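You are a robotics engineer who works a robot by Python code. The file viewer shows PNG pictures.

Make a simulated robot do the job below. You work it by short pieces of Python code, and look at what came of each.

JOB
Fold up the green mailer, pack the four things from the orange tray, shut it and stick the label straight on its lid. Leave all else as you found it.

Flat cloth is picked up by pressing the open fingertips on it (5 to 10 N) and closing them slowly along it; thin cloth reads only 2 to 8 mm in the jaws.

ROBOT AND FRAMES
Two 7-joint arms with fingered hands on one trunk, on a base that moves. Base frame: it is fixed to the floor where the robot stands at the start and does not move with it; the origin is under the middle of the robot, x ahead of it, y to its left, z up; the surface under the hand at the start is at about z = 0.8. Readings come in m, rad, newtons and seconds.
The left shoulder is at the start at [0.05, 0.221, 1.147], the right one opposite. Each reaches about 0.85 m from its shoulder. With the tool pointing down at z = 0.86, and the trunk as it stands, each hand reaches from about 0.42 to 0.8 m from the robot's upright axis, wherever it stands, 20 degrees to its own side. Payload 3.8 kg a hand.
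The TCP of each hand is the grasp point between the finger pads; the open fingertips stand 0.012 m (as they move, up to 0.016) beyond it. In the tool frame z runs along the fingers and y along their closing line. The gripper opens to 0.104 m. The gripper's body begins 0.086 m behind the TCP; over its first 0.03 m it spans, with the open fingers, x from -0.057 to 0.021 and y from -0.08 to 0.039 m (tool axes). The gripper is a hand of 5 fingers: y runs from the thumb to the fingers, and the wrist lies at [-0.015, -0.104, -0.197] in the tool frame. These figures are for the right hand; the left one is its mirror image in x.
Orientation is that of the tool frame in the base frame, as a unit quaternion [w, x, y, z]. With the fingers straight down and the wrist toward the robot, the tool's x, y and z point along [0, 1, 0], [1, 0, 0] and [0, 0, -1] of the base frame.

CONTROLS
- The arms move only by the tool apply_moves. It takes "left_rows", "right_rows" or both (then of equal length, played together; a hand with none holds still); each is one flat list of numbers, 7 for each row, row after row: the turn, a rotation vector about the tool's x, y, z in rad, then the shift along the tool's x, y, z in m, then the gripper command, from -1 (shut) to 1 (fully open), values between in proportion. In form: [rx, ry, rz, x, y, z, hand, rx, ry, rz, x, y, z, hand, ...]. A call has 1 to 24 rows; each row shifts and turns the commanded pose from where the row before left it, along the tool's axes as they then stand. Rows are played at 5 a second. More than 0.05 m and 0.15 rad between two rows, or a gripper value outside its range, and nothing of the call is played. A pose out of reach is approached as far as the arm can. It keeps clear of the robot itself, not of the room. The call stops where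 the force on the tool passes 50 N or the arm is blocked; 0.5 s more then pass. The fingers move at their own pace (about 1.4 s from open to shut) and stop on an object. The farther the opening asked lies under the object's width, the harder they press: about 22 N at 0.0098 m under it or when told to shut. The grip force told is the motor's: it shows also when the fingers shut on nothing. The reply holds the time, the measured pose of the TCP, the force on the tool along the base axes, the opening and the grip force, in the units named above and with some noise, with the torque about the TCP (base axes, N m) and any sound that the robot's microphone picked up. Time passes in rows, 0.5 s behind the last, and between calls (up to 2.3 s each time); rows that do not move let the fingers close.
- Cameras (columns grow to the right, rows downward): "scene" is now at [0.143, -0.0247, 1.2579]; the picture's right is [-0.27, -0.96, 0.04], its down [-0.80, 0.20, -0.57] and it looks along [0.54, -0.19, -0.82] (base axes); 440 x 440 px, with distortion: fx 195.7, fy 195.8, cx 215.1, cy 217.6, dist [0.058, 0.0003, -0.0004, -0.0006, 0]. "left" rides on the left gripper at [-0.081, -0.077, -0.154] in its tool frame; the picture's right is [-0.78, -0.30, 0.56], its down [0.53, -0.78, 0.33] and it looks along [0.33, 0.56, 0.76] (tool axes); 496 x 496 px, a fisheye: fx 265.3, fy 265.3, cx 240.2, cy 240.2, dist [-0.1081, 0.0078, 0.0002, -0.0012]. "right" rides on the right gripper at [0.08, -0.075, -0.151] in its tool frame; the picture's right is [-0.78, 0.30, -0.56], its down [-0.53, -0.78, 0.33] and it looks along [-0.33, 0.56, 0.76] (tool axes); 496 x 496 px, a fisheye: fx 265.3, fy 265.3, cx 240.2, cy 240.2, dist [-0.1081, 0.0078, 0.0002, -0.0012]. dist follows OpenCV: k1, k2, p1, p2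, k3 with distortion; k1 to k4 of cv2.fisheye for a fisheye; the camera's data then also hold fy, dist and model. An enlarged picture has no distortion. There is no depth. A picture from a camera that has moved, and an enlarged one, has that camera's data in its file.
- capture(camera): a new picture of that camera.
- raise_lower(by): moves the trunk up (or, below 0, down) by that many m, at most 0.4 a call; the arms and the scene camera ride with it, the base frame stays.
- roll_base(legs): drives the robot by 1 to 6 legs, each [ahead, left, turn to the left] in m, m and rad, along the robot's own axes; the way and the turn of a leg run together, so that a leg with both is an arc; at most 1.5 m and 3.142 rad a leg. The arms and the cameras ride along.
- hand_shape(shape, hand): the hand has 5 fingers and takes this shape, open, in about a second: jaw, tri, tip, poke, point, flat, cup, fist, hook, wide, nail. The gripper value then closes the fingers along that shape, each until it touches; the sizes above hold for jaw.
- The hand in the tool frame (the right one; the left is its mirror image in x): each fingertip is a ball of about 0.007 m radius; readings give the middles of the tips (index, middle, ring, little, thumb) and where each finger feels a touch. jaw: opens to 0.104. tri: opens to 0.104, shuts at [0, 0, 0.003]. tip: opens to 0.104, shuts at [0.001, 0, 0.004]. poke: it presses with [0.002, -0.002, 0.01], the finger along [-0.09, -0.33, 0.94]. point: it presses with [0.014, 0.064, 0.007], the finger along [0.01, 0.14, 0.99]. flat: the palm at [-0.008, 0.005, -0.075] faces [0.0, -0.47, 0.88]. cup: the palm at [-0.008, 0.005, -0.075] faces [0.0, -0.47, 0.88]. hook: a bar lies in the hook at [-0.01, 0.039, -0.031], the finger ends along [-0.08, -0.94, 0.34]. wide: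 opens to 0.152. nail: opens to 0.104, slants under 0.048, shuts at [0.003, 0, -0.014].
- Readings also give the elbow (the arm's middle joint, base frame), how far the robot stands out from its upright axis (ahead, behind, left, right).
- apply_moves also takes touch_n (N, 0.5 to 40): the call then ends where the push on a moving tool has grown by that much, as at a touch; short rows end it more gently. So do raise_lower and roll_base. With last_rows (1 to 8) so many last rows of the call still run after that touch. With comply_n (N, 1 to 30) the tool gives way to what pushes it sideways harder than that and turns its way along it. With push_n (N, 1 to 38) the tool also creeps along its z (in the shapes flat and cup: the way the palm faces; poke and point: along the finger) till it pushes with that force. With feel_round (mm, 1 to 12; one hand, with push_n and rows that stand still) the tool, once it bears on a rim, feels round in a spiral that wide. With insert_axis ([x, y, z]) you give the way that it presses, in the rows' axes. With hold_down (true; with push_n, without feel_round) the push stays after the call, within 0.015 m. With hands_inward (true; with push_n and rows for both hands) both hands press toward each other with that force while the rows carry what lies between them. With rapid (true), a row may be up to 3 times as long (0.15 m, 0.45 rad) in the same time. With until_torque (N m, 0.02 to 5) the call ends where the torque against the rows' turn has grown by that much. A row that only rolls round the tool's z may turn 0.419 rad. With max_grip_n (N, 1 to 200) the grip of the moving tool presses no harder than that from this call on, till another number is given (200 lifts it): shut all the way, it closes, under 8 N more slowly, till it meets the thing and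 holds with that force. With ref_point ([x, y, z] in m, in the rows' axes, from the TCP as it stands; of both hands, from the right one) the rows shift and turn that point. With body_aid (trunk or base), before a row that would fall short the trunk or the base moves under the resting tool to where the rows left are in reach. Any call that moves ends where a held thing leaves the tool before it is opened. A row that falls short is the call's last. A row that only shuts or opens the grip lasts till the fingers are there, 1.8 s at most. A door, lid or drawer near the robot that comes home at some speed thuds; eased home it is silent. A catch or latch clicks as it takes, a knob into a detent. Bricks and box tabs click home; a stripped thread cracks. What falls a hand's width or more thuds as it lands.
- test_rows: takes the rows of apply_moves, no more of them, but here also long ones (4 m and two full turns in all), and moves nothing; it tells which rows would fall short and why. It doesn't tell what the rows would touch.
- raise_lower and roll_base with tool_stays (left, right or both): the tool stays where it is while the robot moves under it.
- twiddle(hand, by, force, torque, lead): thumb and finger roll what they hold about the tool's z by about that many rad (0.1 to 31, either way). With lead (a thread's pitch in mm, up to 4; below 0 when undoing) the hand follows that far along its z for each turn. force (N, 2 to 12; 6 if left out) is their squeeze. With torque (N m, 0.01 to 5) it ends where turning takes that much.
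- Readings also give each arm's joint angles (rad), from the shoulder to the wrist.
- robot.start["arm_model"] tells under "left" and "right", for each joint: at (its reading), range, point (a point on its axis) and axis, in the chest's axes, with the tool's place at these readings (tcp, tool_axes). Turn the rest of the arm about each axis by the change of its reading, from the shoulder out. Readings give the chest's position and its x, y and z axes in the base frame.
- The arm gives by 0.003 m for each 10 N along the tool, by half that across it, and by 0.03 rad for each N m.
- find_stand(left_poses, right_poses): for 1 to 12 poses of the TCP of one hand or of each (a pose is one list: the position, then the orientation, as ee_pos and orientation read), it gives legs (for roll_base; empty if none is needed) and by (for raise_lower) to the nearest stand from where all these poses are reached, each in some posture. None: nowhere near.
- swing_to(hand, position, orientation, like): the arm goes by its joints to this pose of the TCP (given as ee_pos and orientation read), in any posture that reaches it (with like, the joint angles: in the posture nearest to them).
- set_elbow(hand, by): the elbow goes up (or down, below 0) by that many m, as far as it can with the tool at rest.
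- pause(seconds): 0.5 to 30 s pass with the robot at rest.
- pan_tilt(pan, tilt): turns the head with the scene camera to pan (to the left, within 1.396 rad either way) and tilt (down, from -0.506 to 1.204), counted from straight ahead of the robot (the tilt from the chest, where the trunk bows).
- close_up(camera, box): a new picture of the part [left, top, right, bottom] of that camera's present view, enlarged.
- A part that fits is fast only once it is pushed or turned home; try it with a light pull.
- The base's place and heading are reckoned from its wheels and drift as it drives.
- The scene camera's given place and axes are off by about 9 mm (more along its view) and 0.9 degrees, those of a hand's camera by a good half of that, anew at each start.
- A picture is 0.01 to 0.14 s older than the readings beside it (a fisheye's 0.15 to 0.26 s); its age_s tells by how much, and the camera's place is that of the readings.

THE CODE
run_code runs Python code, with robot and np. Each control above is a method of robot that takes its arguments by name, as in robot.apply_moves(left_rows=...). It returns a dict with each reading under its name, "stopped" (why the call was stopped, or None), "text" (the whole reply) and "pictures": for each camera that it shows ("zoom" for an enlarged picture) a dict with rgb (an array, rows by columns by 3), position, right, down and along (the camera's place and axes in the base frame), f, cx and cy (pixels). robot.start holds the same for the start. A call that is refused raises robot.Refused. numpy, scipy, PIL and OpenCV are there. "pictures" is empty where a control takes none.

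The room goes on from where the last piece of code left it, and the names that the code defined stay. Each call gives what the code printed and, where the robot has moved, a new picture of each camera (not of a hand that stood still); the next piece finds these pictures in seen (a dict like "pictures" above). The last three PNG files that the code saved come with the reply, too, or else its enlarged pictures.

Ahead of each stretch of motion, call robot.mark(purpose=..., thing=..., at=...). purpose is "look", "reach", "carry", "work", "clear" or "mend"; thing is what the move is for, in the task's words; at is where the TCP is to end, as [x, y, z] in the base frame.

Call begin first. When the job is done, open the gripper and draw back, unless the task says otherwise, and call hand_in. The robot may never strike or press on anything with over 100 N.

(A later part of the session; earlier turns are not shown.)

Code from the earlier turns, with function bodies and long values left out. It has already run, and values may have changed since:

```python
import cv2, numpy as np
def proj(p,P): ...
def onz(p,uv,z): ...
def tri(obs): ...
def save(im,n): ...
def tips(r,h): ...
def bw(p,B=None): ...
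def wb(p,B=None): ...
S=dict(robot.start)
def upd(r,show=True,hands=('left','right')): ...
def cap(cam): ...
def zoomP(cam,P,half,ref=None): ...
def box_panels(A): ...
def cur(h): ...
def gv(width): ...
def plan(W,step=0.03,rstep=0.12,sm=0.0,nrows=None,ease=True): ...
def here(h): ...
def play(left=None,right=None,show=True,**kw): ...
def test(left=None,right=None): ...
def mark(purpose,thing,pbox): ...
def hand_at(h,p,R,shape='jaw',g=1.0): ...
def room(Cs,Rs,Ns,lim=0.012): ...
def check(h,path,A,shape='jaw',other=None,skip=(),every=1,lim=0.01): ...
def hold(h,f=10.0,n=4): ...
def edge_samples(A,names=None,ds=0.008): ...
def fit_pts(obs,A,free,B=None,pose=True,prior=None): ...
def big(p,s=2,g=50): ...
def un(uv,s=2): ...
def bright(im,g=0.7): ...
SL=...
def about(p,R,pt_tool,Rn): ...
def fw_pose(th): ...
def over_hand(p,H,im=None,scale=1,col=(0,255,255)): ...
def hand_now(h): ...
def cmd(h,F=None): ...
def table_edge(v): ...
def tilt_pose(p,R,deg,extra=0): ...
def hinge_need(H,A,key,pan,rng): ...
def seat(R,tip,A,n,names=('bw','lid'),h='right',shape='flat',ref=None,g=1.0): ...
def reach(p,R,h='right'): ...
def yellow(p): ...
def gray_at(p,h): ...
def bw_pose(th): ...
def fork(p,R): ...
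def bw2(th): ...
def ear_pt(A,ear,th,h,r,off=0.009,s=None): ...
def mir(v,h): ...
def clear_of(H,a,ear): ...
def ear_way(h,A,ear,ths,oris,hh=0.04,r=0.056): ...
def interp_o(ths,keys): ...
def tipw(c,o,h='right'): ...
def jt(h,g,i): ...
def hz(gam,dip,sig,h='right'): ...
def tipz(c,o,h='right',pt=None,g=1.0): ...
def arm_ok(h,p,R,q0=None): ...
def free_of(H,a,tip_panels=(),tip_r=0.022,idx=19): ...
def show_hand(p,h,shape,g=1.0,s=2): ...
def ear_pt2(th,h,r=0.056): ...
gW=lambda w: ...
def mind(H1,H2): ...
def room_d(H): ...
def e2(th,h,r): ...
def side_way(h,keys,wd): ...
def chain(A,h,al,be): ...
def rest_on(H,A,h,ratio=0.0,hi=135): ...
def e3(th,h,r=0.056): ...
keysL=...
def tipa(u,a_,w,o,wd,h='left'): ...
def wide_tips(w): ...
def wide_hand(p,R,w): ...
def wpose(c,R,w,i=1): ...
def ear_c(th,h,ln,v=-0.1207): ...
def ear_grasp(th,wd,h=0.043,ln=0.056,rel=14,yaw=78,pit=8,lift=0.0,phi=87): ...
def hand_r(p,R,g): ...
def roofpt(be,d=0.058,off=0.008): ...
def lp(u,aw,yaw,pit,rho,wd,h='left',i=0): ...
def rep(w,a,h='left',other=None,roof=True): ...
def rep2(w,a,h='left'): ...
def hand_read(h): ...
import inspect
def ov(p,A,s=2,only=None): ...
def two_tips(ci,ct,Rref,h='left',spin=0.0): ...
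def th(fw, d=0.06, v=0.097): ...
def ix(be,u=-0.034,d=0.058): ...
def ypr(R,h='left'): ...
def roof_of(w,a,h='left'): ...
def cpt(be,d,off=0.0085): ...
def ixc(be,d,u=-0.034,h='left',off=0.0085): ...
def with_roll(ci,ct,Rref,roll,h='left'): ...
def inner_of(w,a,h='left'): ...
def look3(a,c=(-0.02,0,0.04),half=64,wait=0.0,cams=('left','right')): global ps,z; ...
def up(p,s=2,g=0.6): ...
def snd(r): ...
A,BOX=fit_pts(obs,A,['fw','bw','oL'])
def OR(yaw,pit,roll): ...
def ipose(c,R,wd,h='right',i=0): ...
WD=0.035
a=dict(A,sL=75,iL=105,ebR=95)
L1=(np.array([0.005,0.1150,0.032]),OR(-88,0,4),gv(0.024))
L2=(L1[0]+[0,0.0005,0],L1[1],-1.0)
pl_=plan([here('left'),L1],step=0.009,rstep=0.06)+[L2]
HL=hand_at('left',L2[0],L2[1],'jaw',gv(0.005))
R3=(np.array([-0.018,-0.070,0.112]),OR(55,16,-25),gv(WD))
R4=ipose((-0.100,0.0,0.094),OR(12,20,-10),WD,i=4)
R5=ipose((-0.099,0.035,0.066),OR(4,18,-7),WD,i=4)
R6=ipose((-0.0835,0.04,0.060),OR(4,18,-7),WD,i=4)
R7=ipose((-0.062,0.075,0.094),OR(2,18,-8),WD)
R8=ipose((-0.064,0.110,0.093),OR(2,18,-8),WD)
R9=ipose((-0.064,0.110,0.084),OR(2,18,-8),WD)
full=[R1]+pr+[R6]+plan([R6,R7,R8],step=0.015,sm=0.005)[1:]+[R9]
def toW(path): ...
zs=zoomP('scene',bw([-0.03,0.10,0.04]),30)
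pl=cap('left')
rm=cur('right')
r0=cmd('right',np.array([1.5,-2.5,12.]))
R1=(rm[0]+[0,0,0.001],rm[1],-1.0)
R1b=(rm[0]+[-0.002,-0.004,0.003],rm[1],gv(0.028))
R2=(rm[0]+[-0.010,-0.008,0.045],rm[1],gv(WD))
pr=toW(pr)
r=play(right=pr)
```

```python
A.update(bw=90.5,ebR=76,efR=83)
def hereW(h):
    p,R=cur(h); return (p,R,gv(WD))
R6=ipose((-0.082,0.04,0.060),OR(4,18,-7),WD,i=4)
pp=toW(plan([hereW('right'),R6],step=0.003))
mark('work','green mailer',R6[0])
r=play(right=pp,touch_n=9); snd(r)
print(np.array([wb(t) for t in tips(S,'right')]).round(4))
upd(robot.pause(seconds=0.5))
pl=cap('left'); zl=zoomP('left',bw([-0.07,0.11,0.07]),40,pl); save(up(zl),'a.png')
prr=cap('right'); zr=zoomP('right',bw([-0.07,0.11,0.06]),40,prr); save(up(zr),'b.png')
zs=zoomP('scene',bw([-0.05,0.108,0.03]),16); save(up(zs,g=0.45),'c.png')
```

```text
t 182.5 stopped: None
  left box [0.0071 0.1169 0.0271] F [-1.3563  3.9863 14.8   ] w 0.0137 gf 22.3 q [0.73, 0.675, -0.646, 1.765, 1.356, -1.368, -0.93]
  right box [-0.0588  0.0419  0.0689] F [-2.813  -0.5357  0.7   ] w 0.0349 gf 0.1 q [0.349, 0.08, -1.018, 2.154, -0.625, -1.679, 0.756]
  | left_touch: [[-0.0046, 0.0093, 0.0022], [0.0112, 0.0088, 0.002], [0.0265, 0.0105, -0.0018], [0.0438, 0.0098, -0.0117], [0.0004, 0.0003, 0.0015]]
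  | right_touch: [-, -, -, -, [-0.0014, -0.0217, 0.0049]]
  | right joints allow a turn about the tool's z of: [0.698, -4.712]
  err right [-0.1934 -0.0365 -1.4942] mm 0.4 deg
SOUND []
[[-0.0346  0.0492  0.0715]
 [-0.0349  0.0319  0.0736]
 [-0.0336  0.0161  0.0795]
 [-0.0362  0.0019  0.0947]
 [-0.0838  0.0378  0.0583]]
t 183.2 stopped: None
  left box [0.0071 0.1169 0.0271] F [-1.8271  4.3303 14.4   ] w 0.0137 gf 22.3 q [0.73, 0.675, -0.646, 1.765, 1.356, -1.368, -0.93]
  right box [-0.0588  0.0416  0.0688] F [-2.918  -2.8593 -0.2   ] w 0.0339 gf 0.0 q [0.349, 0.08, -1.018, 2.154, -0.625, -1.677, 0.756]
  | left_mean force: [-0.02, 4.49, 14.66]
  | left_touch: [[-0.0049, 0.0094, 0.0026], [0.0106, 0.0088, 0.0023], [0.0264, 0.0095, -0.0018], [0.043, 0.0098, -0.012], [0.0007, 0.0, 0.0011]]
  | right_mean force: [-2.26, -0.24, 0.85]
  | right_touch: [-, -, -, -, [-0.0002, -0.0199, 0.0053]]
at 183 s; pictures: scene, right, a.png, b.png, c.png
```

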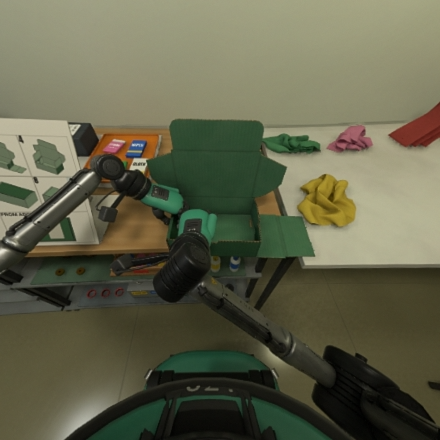

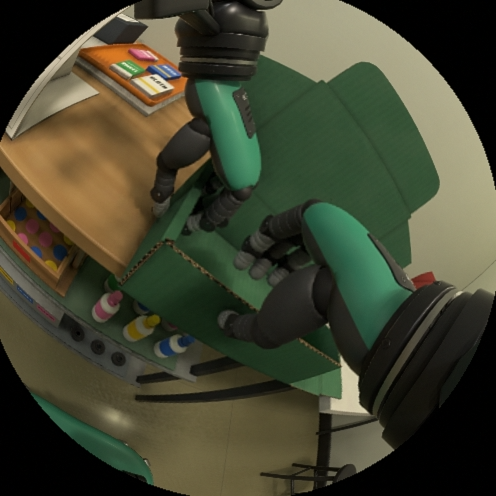

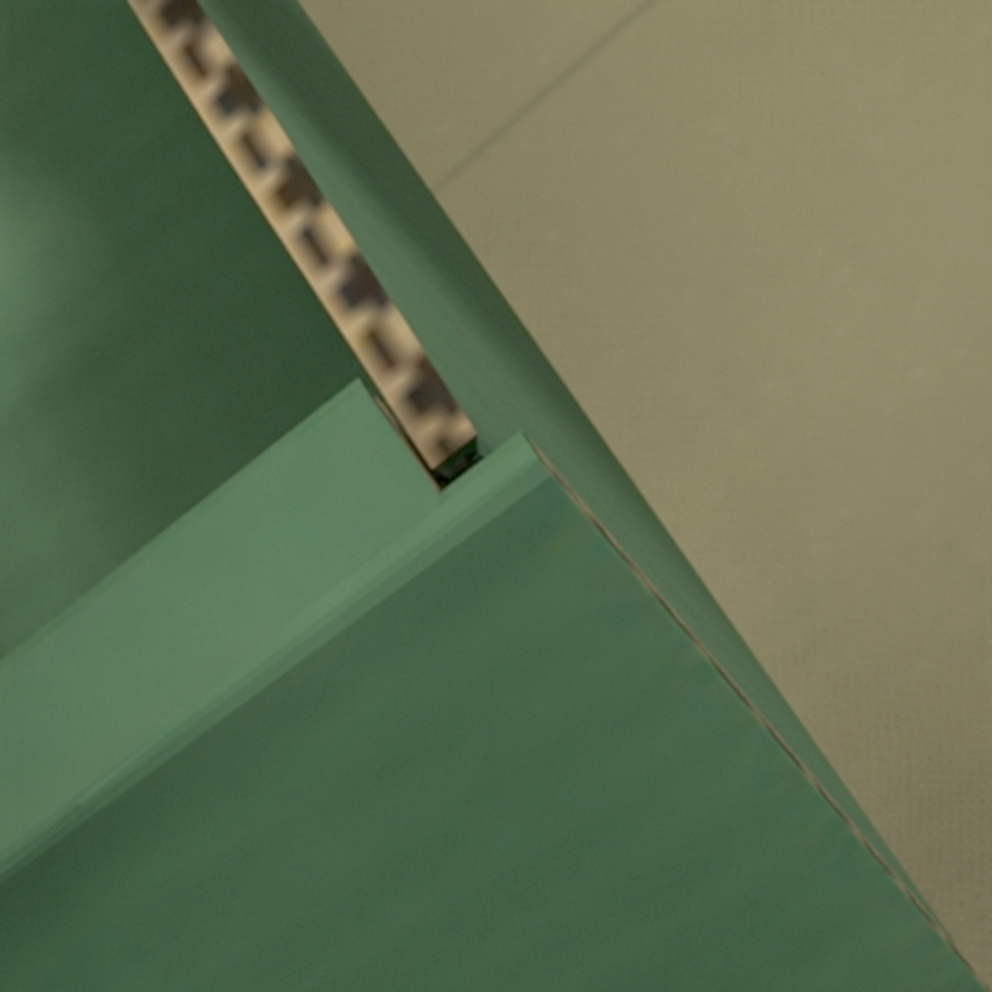

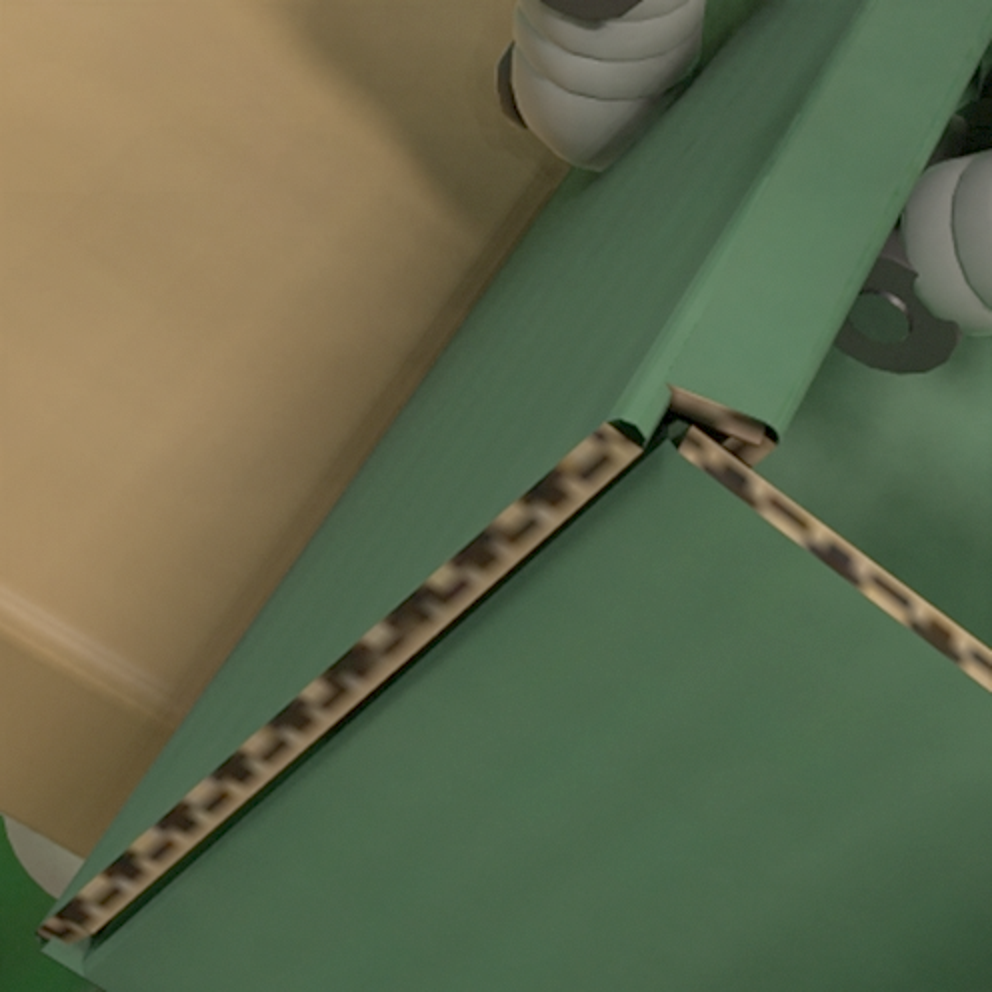

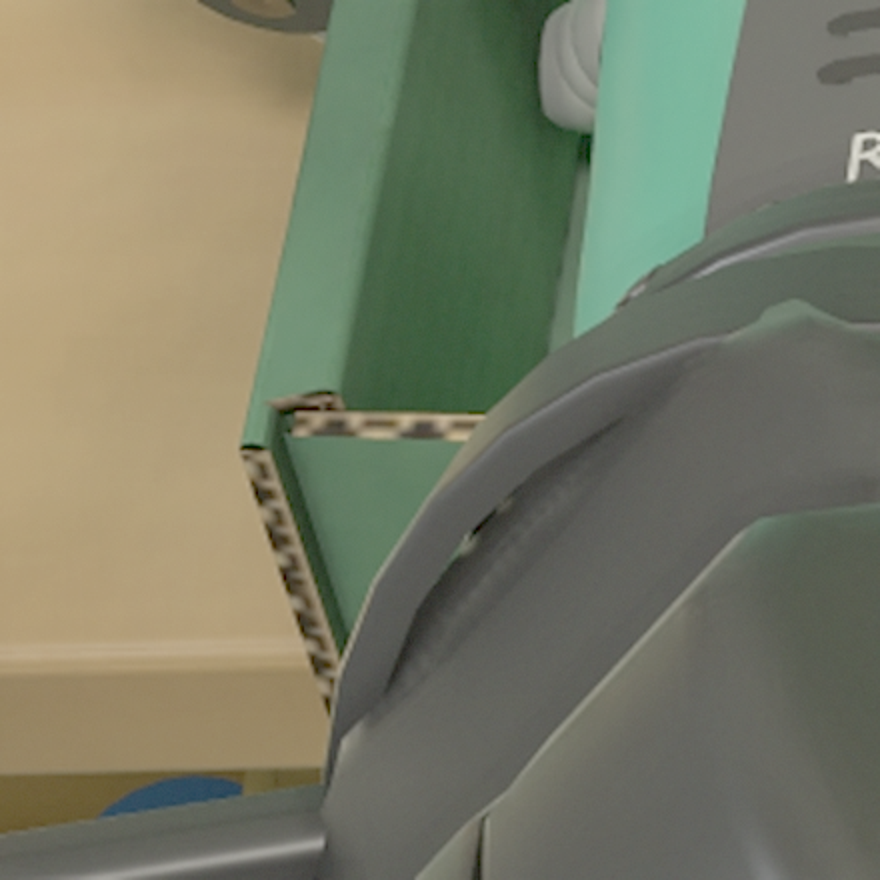

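```python
for nm,a_,b_,c_ in (('inner',(778,430),(358,378),(338,392)),('outer',(668,387),(442,490),(270,400))):
    X,e=tri([(zr,un(a_)),(zl,un(b_))]); X2,e2=tri([(zr,un(a_)),(zs,un(c_))])
    print(nm,wb(X).round(4),e,wb(X2).round(4),e2,wb(onz(zr,un(a_),0.879)).round(4))
# where the right camera sees its own index tip
prr2=cap('right'); T=tips(S,'right'); zi=zoomP('right',T[0],30,prr2)
im=up(zi); import cv2
for t in T[:2]:
    uv=np.array(proj(zi,t))*2+0.5; d=np.linalg.norm(t-zi['position']); cv2.circle(im,(int(uv[0]),int(uv[1])),int(2*zi['f']*0.007/d),(255,0,0),1)
save(im,'a.png')
```

```text
inner [-0.0713  0.1039  0.0769] [0.0004, 0.0004] [-0.076   0.1053  0.0824] [0.0006, 0.0006] [-0.0732  0.1041  0.079 ]
outer [-0.0716  0.1102  0.0745] [0.0004, 0.0004] [-0.0759  0.1115  0.0801] [0.001, 0.001] [-0.0759  0.1109  0.079 ]
at 183 s; pictures: a.png
```

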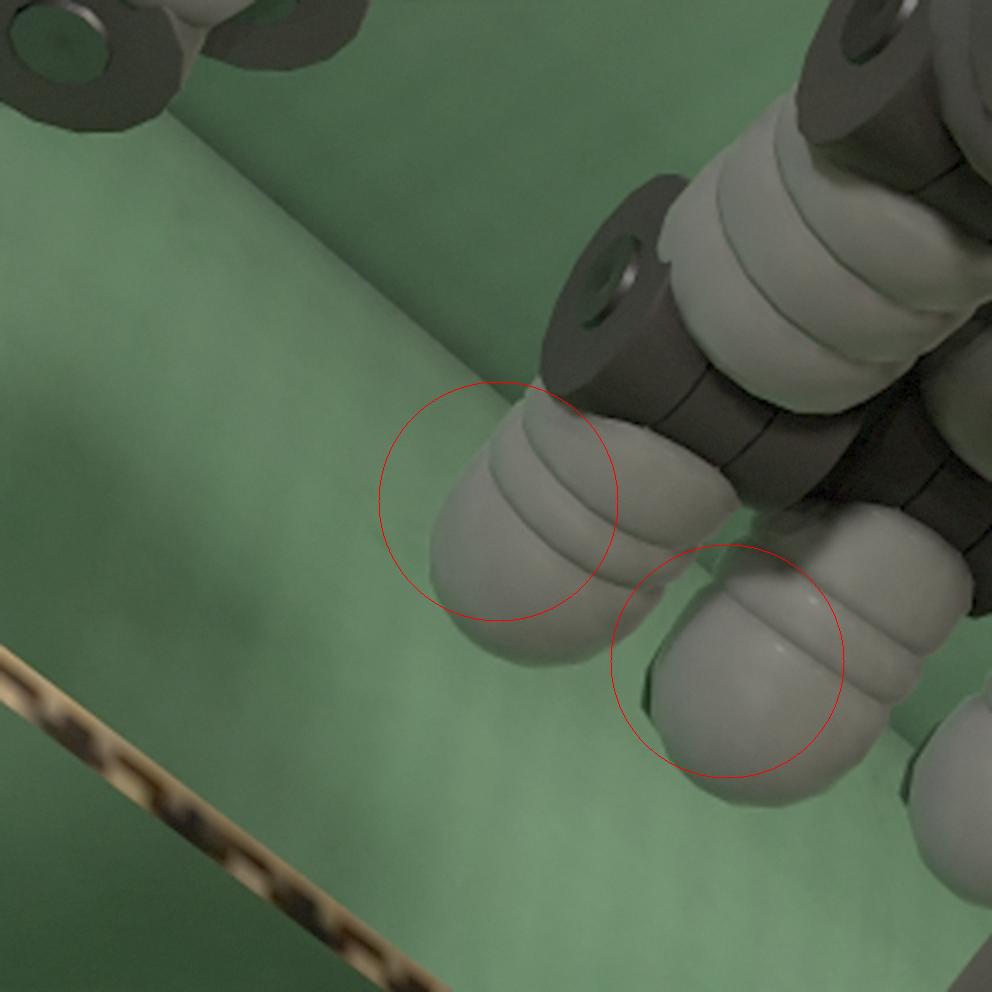

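```python
A.update(fw=91.3)
R7=ipose((-0.058,0.075,0.094),OR(2,18,-8),WD); R8=ipose((-0.062,0.1095,0.091),OR(2,18,-8),WD)
pp=toW(plan([hereW('right'),R7,R8],step=0.018,sm=0.008))
HL=hand_read('left')
check('right',plan([hereW('right'),R7,R8],step=0.018,sm=0.008),dict(A,sL=72,iL=108),other=HL)
mark('reach','green mailer',R8[0])
r=play(right=pp); snd(r)
print(np.array([wb(t) for t in tips(S,'right')]).round(4))
pl=cap('left'); zl=zoomP('left',bw([-0.065,0.11,0.08]),50,pl); save(up(zl),'a.png')
prr=cap('right'); zr=zoomP('right',bw([-0.065,0.11,0.08]),40,prr); save(up(zr),'b.png')
```

```text
0 [-0.059  0.042  0.069] ['fw:thumb 0.1'] [] index-index 24 [ 0.35  0.09 -1.02  2.15 -0.63 -1.67  0.76] 
1 [-0.063  0.047  0.073] ['fw:thumb 4.4'] [] index-index 24 [ 0.35  0.06 -1.04  2.15 -0.65 -1.7   0.76] 
2 [-0.072  0.056  0.081] [] [] index-palm 24 [ 0.36  0.02 -1.07  2.13 -0.69 -1.74  0.76] 
3 [-0.08   0.066  0.089] [] [] index-palm 26 [ 0.37 -0.02 -1.1   2.12 -0.73 -1.79  0.76] 
4 [-0.084  0.08   0.09 ] [] [] index-palm 25 [ 0.38 -0.07 -1.12  2.07 -0.75 -1.8   0.77] 
5 [-0.086  0.096  0.088] ['sL:index 5.6', 'iL:index 5.5'] [] middle-palm 22 [ 0.39 -0.11 -1.14  2.02 -0.76 -1.8   0.79] 
6 [-0.086  0.103  0.088] ['efL:index 9.0', 'oL:index 6.0', 'sL:index 1.4', 'iL:index 2.3'] [] middle-palm 21 [ 0.39 -0.13 -1.15  2.   -0.76 -1.8   0.8 ] 
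t 184.8 stopped: None
  left box [0.0073 0.1167 0.0269] F [-3.6511  4.5375 15.7   ] w 0.0138 gf 21.8 q [0.73, 0.675, -0.646, 1.765, 1.356, -1.368, -0.93]
  right box [-0.0868  0.1051  0.0888] F [-0.8926  0.0575 -0.6   ] w 0.0354 gf 0.1 q [0.532, -0.08, -1.216, 1.99, -0.641, -1.89, 0.899]
  | left_touch: [[-0.0048, 0.0096, 0.0024], [0.0112, 0.0084, 0.0025], [0.0273, 0.0093, -0.0012], [0.0435, 0.0102, -0.0117], [0.0, 0.0, 0.0009]]
  | right joints allow a turn about the tool's z of: [0.175, -4.712]
  err right [-0.3309  1.9101  1.1265] mm 0.2 deg
SOUND []
[[-0.0623  0.1114  0.0914]
 [-0.0634  0.0942  0.0939]
 [-0.0628  0.0784  0.1001]
 [-0.0661  0.0647  0.1155]
 [-0.1092  0.1051  0.0779]]
at 185 s; pictures: scene, right, a.png, b.png
```

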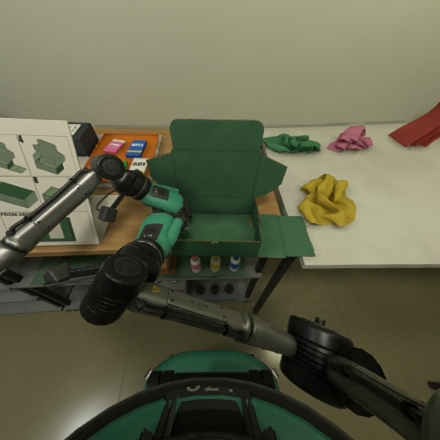

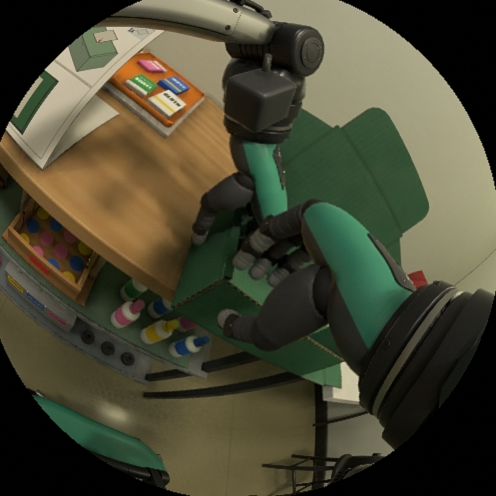

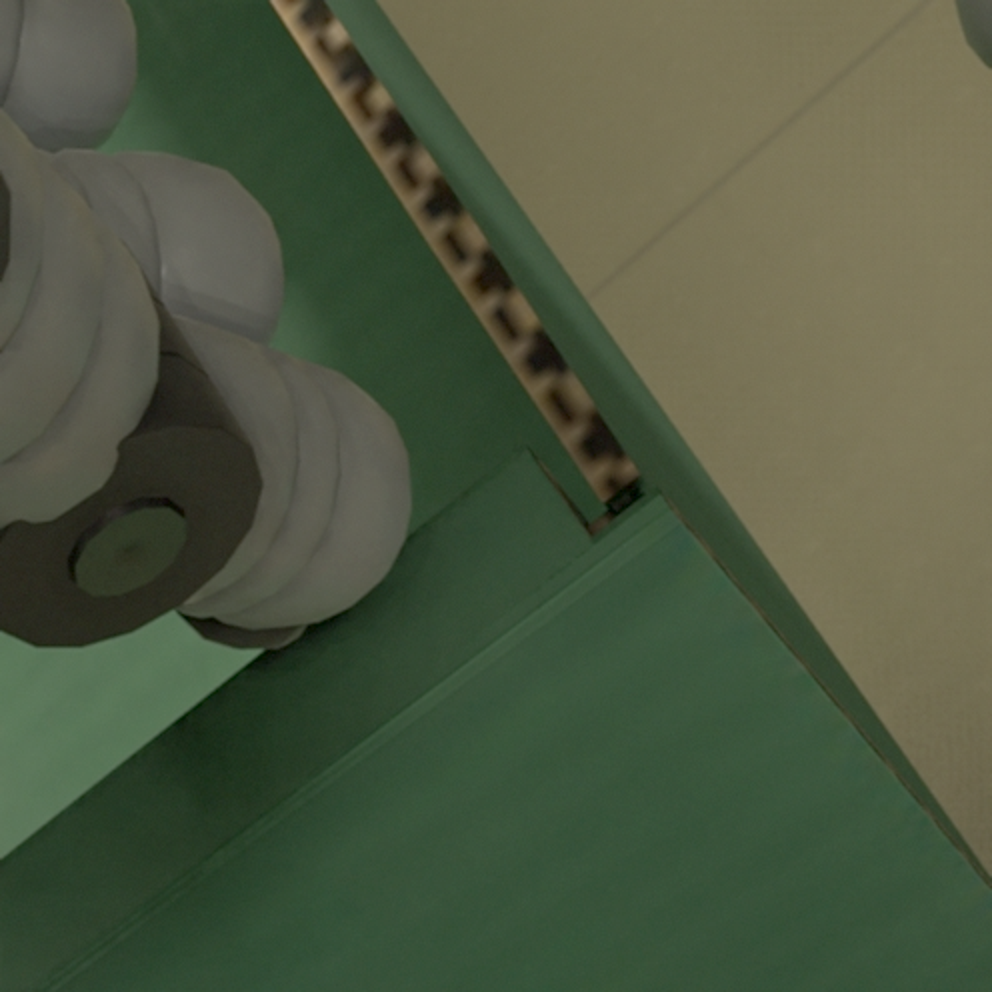

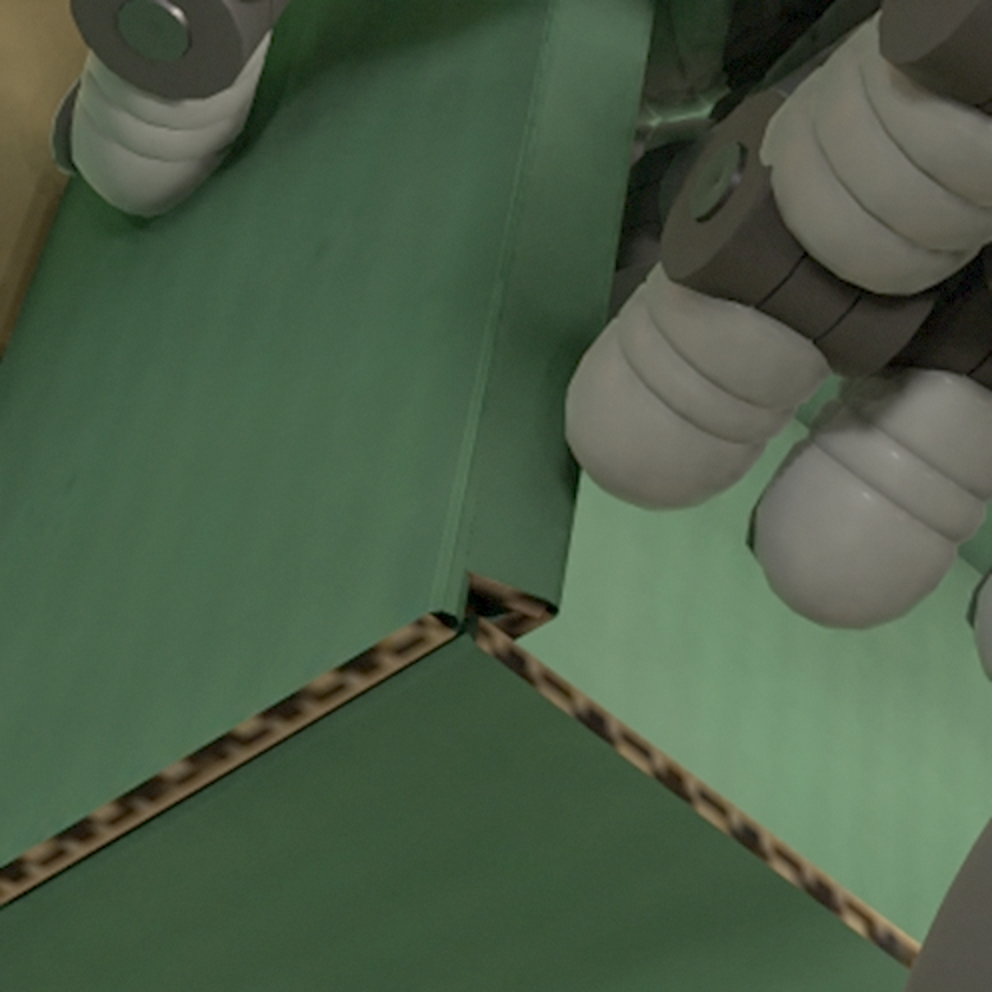

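```python
Xt=wb(tri([(zr,un((663,412))),(zl,un((297,512)))])[0]); Xi=wb(tri([(zr,un((556,606))),(zl,un((528,448)))])[0]); Xo=wb(tri([(zr,un((470,573))),(zl,un((592,538)))])[0])
print(Xt,Xi,Xo,Xt-Xi)
Tk=wb(tips(S,'right')[0]); print(Tk)
for zz,t_,i_ in ((zr,(663,412),(556,606)),(zl,(297,512),(528,448))):
    print(wb(onz(zz,un(t_),0.8+Tk[2])),wb(onz(zz,un(i_),0.8+0.0785)))
```

```text
[-0.061   0.1071  0.0892] [-0.0716  0.105   0.079 ] [-0.0717  0.111   0.0767] [0.0106 0.0021 0.0102]
[-0.0623  0.1114  0.0914]
[-0.0625  0.1072  0.0914] [-0.0702  0.1033  0.0785]
[-0.0619  0.1112  0.0914] [-0.0717  0.106   0.0785]
at 185 s; pictures: none, as the robot has not moved
```

```python
h0=hereW('right')
pp=toW([h0]+[(h0[0]+[0,-0.0005,-d],h0[1],h0[2]) for d in (0.003,0.005,0.007,0.009,0.011,0.013,0.015,0.017,0.019)])
mark('work','green mailer',pp[-1][0]+[0,0,0.009])
r=play(right=pp,touch_n=26); snd(r)
print(np.array([wb(t) for t in tips(S,'right')]).round(4))
pl=cap('left'); zl=zoomP('left',bw([-0.065,0.11,0.08]),50,pl); save(up(zl),'a.png')
prr=cap('right'); zr=zoomP('right',bw([-0.065,0.11,0.08]),40,prr); save(up(zr),'b.png')
```

```text
t 187.1 stopped: None
  left box [0.0069 0.1161 0.0266] F [-0.9361  6.3343 15.    ] w 0.0132 gf 22.1 q [0.731, 0.672, -0.648, 1.754, 1.354, -1.367, -0.937]
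  right box [-0.0865  0.1043  0.0815] F [-4.169  -3.4956 23.1   ] w 0.0368 gf 0.0 q [0.604, -0.024, -1.283, 1.988, -0.581, -1.897, 1.011]
  | left_touch: [[-0.0045, 0.0085, 0.0034], [0.011, 0.0089, 0.0018], [0.0278, 0.0098, 0.0], [0.0432, 0.0099, -0.0121], [0.0001, 0.0001, 0.0006]]
  | right_touch: [[0.0066, 0.0281, 0.0117], -, -, -, -]
  | right joints allow a turn about the tool's z of: [0.349, -4.712]
  | heard: click, click
  err right [ 0.2577 -0.3681 11.7   ] mm 2.2 deg
SOUND ['heard: click, click']
[[-0.0616  0.1106  0.0862]
 [-0.0633  0.0932  0.0872]
 [-0.0629  0.0774  0.0931]
 [-0.0667  0.0633  0.1081]
 [-0.1086  0.1044  0.0698]]
at 187 s; pictures: scene, right, a.png, b.png
```

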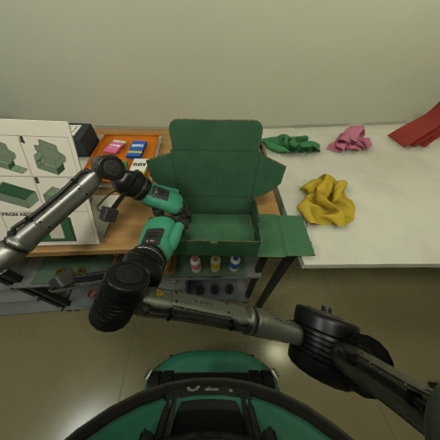

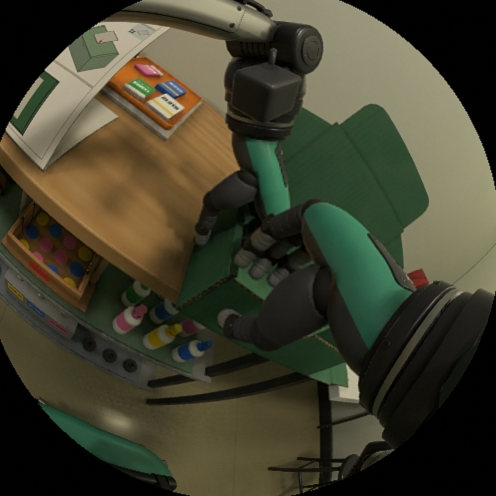

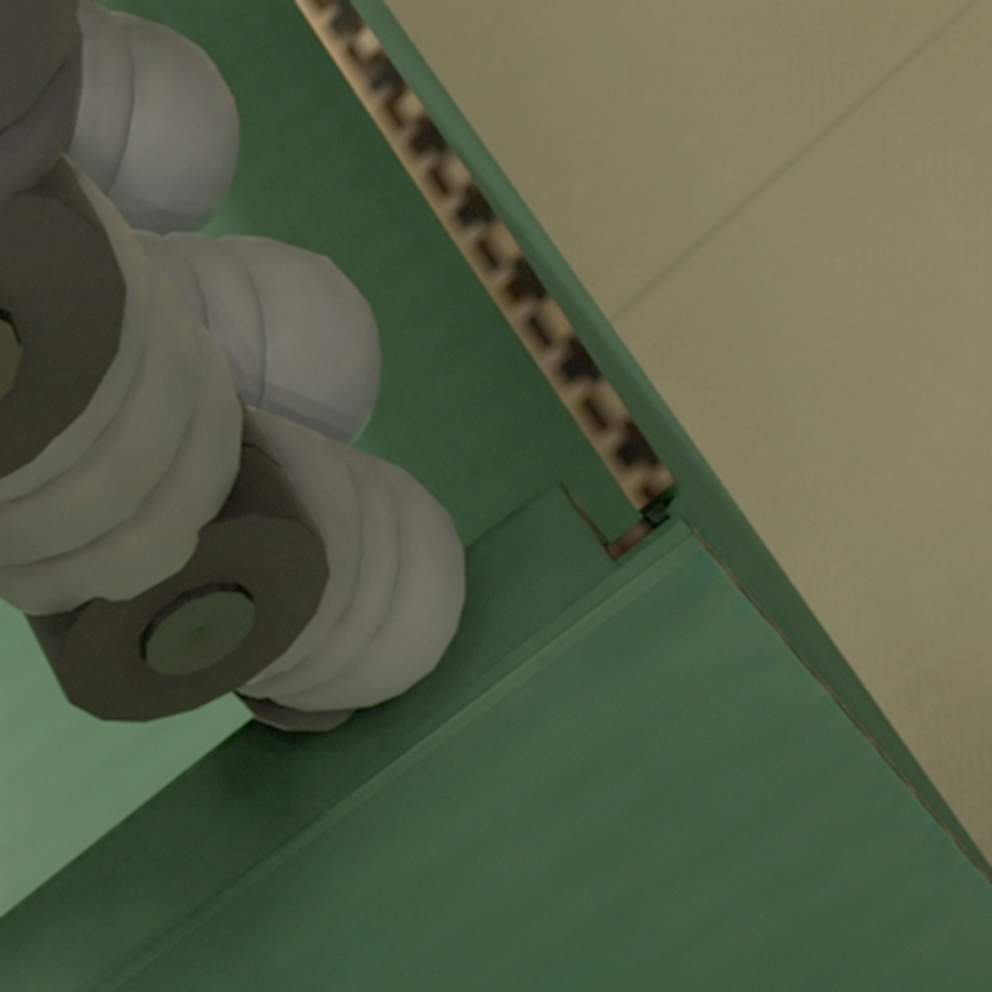

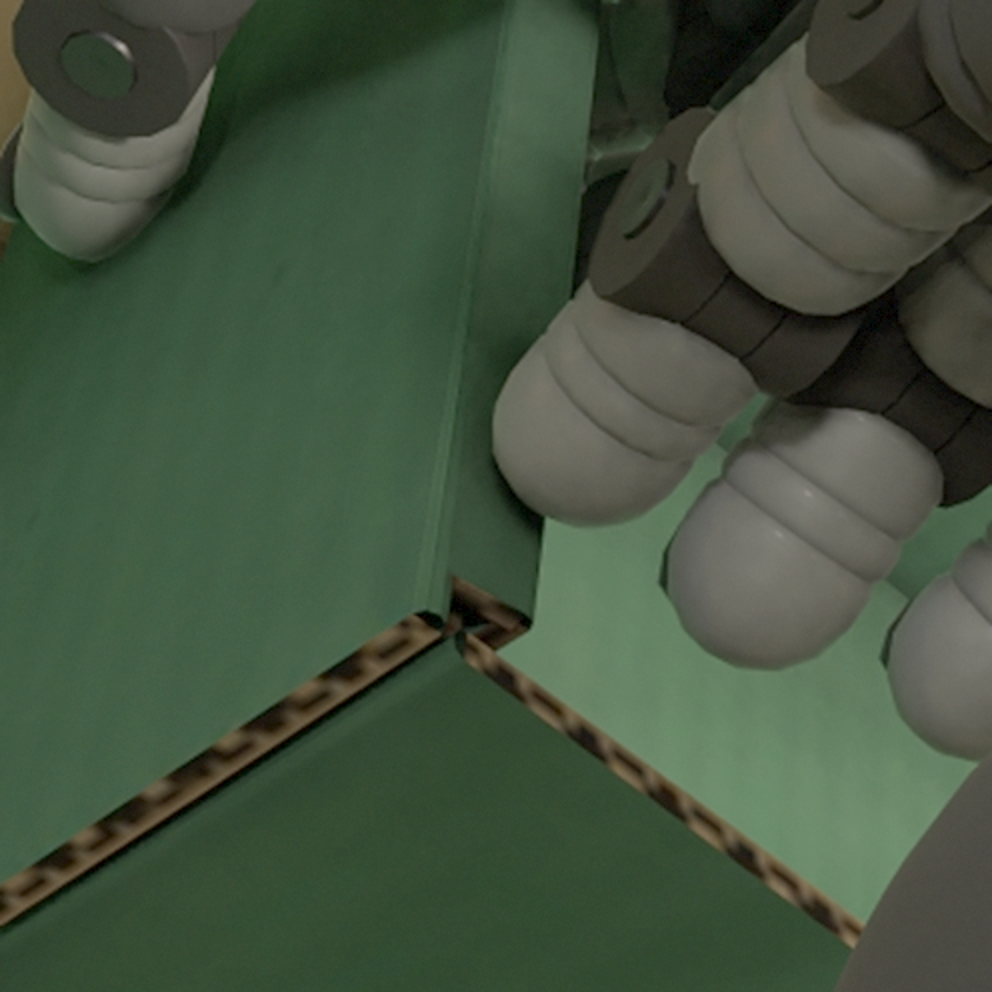

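```python
pl0=cur('left'); cl=cmd('left',1.4*np.array([-1,5.5,15.]))
pr0=cur('right'); cr=(pp[-1][0],pp[-1][1],gW(WD))
Lp=[cl,(pl0[0]+[0,-0.001,0.001],pl0[1],-1.0),(pl0[0]+[0,-0.002,0.003],pl0[1],gv(0.028)),(pl0[0]+[0,-0.002,0.006],pl0[1],gv(0.028))]
Rp=[cr,(h0[0]+[0,0,-0.008],h0[1],gW(WD)),(h0[0]+[-0.001,-0.001,-0.001],h0[1],gW(WD)),(h0[0]+[-0.004,-0.006,0.004],h0[1],gW(WD))]
mark('clear','green mailer',Lp[-1][0])
r=play(left=Lp,right=Rp); snd(r)
print(np.array([wb(t) for t in tips(S,'left')]).round(4))
ps={c:cap(c) for c in ('scene','left','right')}
zl=zoomP('left',bw([-0.065,0.11,0.08]),50,ps['left']); save(up(zl),'a.png')
save(up(ps['right'],g=0.7),'b.png')
z=zoomP('scene',bw([-0.0,-0.05,0.04]),70,ps['scene']); save(ov(z,dict(A,sL=80,iL=100)),'c.png')
```

```text
t 188.9 stopped: None
  left box [0.0058 0.1149 0.0304] F [ 0.1555 -0.3685  0.    ] w 0.0296 gf 0.1 q [0.735, 0.675, -0.648, 1.773, 1.356, -1.379, -0.915]
  right box [-0.0892  0.0972  0.0917] F [ 0.0533  0.131  -0.2   ] w 0.0357 gf 0.1 q [0.665, -0.017, -1.288, 2.026, -0.503, -1.977, 1.009]
  | left joints allow a turn about the tool's z of: [2.443, -1.047]
  | right joints allow a turn about the tool's z of: [0.175, -4.712]
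  err left [-1.1099  0.7719 -2.2   ] mm 0.6 deg
  err right [ 1.6049 -1.957  -1.1   ] mm 0.3 deg
SOUND []
[[0.0004 0.0936 0.026 ]
 [0.0176 0.0943 0.0277]
 [0.0347 0.0952 0.0318]
 [0.048  0.092  0.0447]
 [0.0056 0.1372 0.0274]]
at 189 s; pictures: scene, right, left, a.png, b.png, c.png
```

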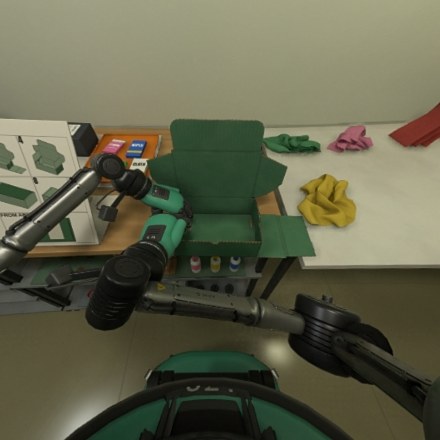

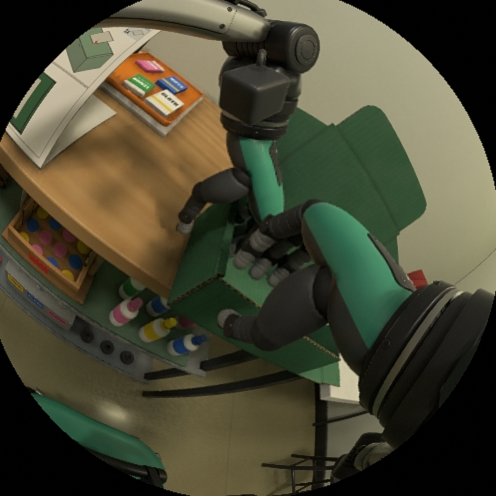

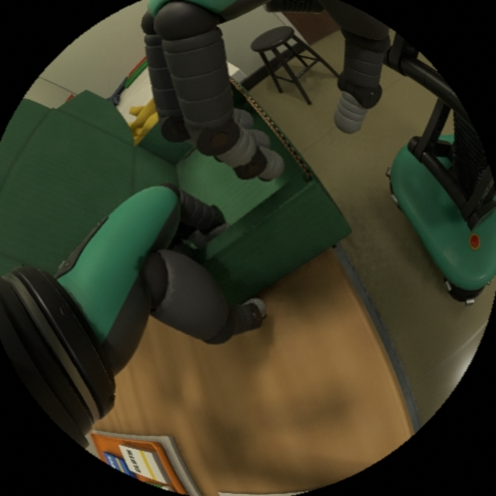

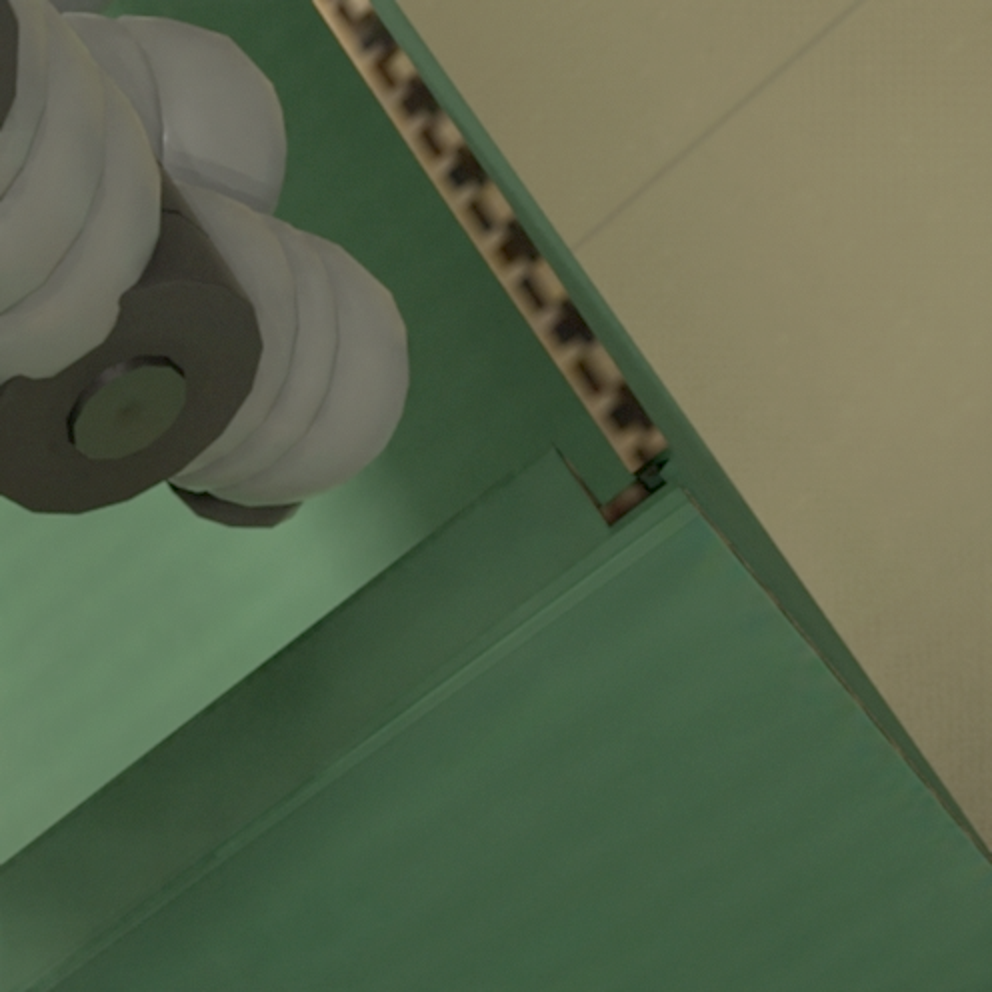

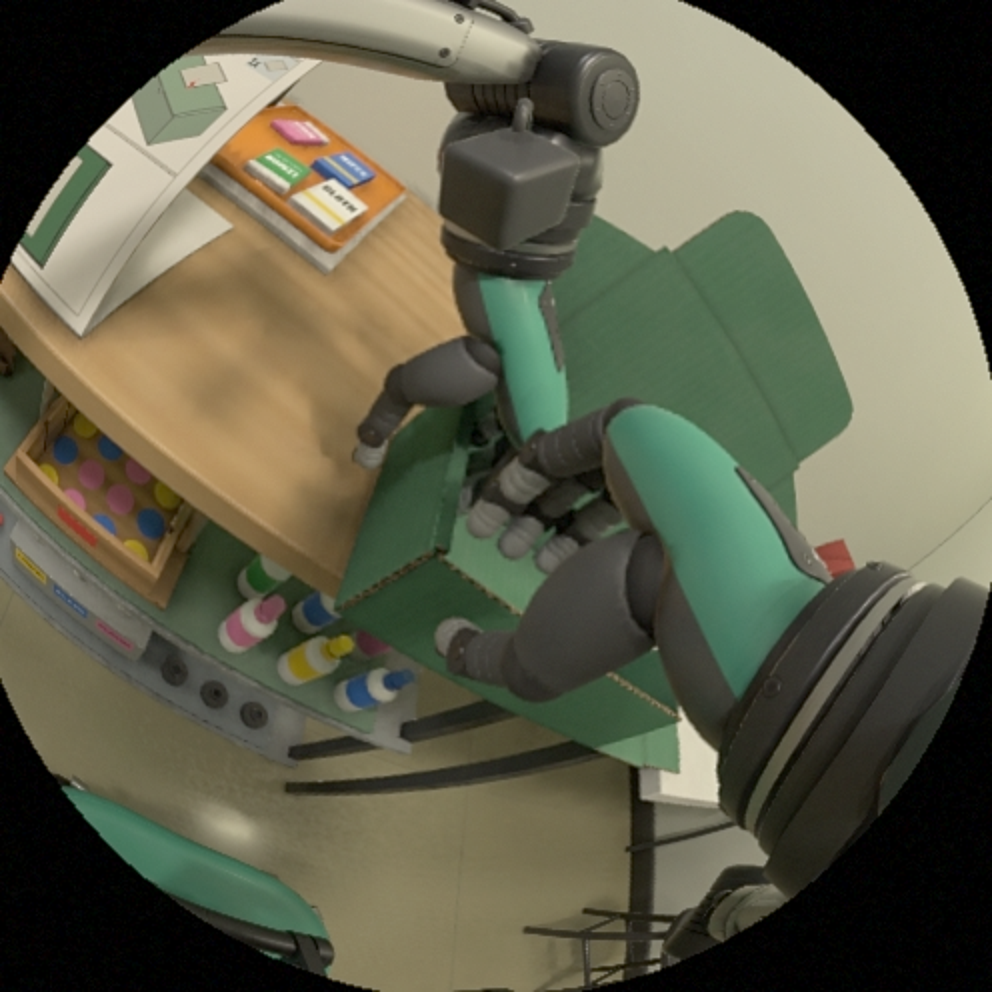

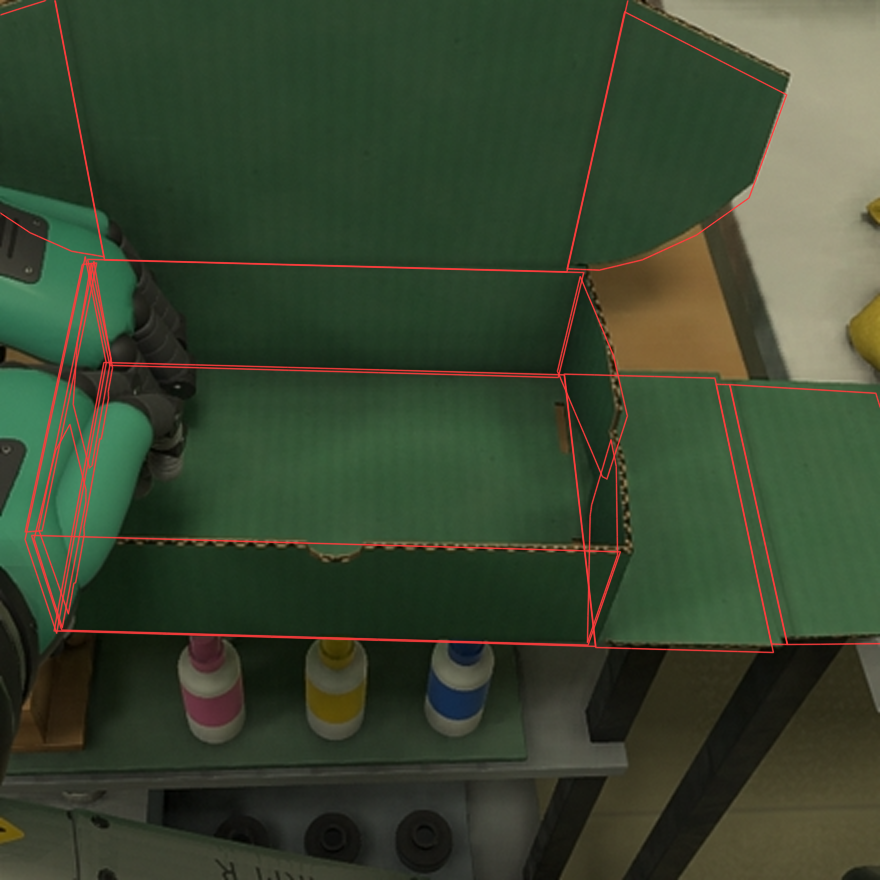

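```python
prr=ps['right']; pl=ps['left']
obs=[(z,un((630,550)),'fw',(-0.1495,-0.1135)),(z,un((600,640)),'fw',(-0.0765,-0.1135)),(z,un((586,268)),'bw',(0.152,-0.1135)),
     (z,un((718,374)),'oR',(0.076,-0.1925)),(z,un((559,403)),'base',SL['R1a']),(z,un((335,551)),'fw',(-0.1495,0.0)),
     (prr,un((441,553)),'fw',(-0.1495,0.1135)),(prr,un((336,607)),'oL',(-0.076,0.1175)),(prr,un((678,771)),'iR',(-0.069,-0.2718)),(prr,un((678,716)),'fw',(-0.1495,-0.1135))]
A.update(sL=80,iL=100,oR=0,sR=0,iR=0,ebR=78,efR=84)
A,BOX=fit_pts(obs,A,['fw','bw'])
A={k:float(v) for k,v in A.items()}; print(A,BOX)
print(keysL); print([ (v,round(float(table_edge(v)),4)) for v in (0.12,0,-0.12,-0.2,-0.24)])
z2=zoomP('scene',bw([-0.03,-0.2,0.0]),45,ps['scene'])
im=ov(z2,A); save(im,'a.png')
for uv in ((335,540),):
    pass
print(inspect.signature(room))
```

```text
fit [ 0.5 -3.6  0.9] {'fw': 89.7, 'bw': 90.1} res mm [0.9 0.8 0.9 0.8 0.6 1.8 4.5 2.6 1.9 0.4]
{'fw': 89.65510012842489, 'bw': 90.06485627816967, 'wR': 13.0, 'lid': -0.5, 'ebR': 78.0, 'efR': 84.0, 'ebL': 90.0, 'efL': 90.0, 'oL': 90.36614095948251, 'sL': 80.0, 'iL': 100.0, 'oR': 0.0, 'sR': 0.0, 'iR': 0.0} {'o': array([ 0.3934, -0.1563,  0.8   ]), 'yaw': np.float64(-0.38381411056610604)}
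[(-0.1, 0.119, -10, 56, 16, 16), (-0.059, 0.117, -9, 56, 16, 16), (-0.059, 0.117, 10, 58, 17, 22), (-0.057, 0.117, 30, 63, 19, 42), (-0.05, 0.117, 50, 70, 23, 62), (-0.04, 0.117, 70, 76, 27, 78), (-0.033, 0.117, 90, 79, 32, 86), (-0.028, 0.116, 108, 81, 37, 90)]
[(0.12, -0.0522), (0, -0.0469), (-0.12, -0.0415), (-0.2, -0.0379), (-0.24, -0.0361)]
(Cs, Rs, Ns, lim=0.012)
at 189 s; pictures: a.png
```

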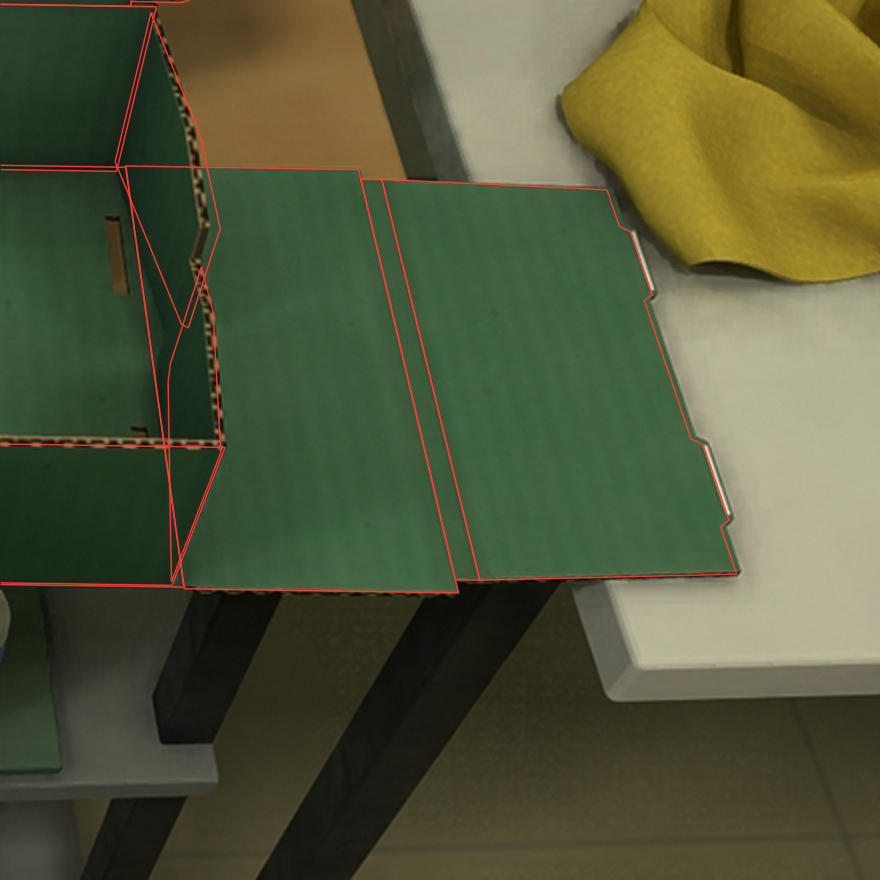

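```python
print(box_panels(dict(A,bw=0,lid=0,wR=0))['wR'][0])
zl2=zoomP('left',bw([0.07,-0.14,0.17]),50,pl); save(ov(zl2,A),'a.png')
zs2=zoomP('scene',bw([0.07,-0.12,0.17]),40,ps['scene']); save(ov(zs2,A),'b.png')
zr2=zoomP('right',bw([-0.09,-0.235,0.0]),40,prr); save(ov(zr2,A),'c.png')
```

```text
[[ 0.154  -0.1058  0.    ]
 [ 0.157  -0.12    0.    ]
 [ 0.168  -0.137   0.    ]
 [ 0.188  -0.156   0.    ]
 [ 0.213  -0.1715  0.    ]
 [ 0.2652 -0.1715  0.    ]
 [ 0.2895 -0.1058  0.    ]]
at 189 s; pictures: a.png, b.png, c.png
```

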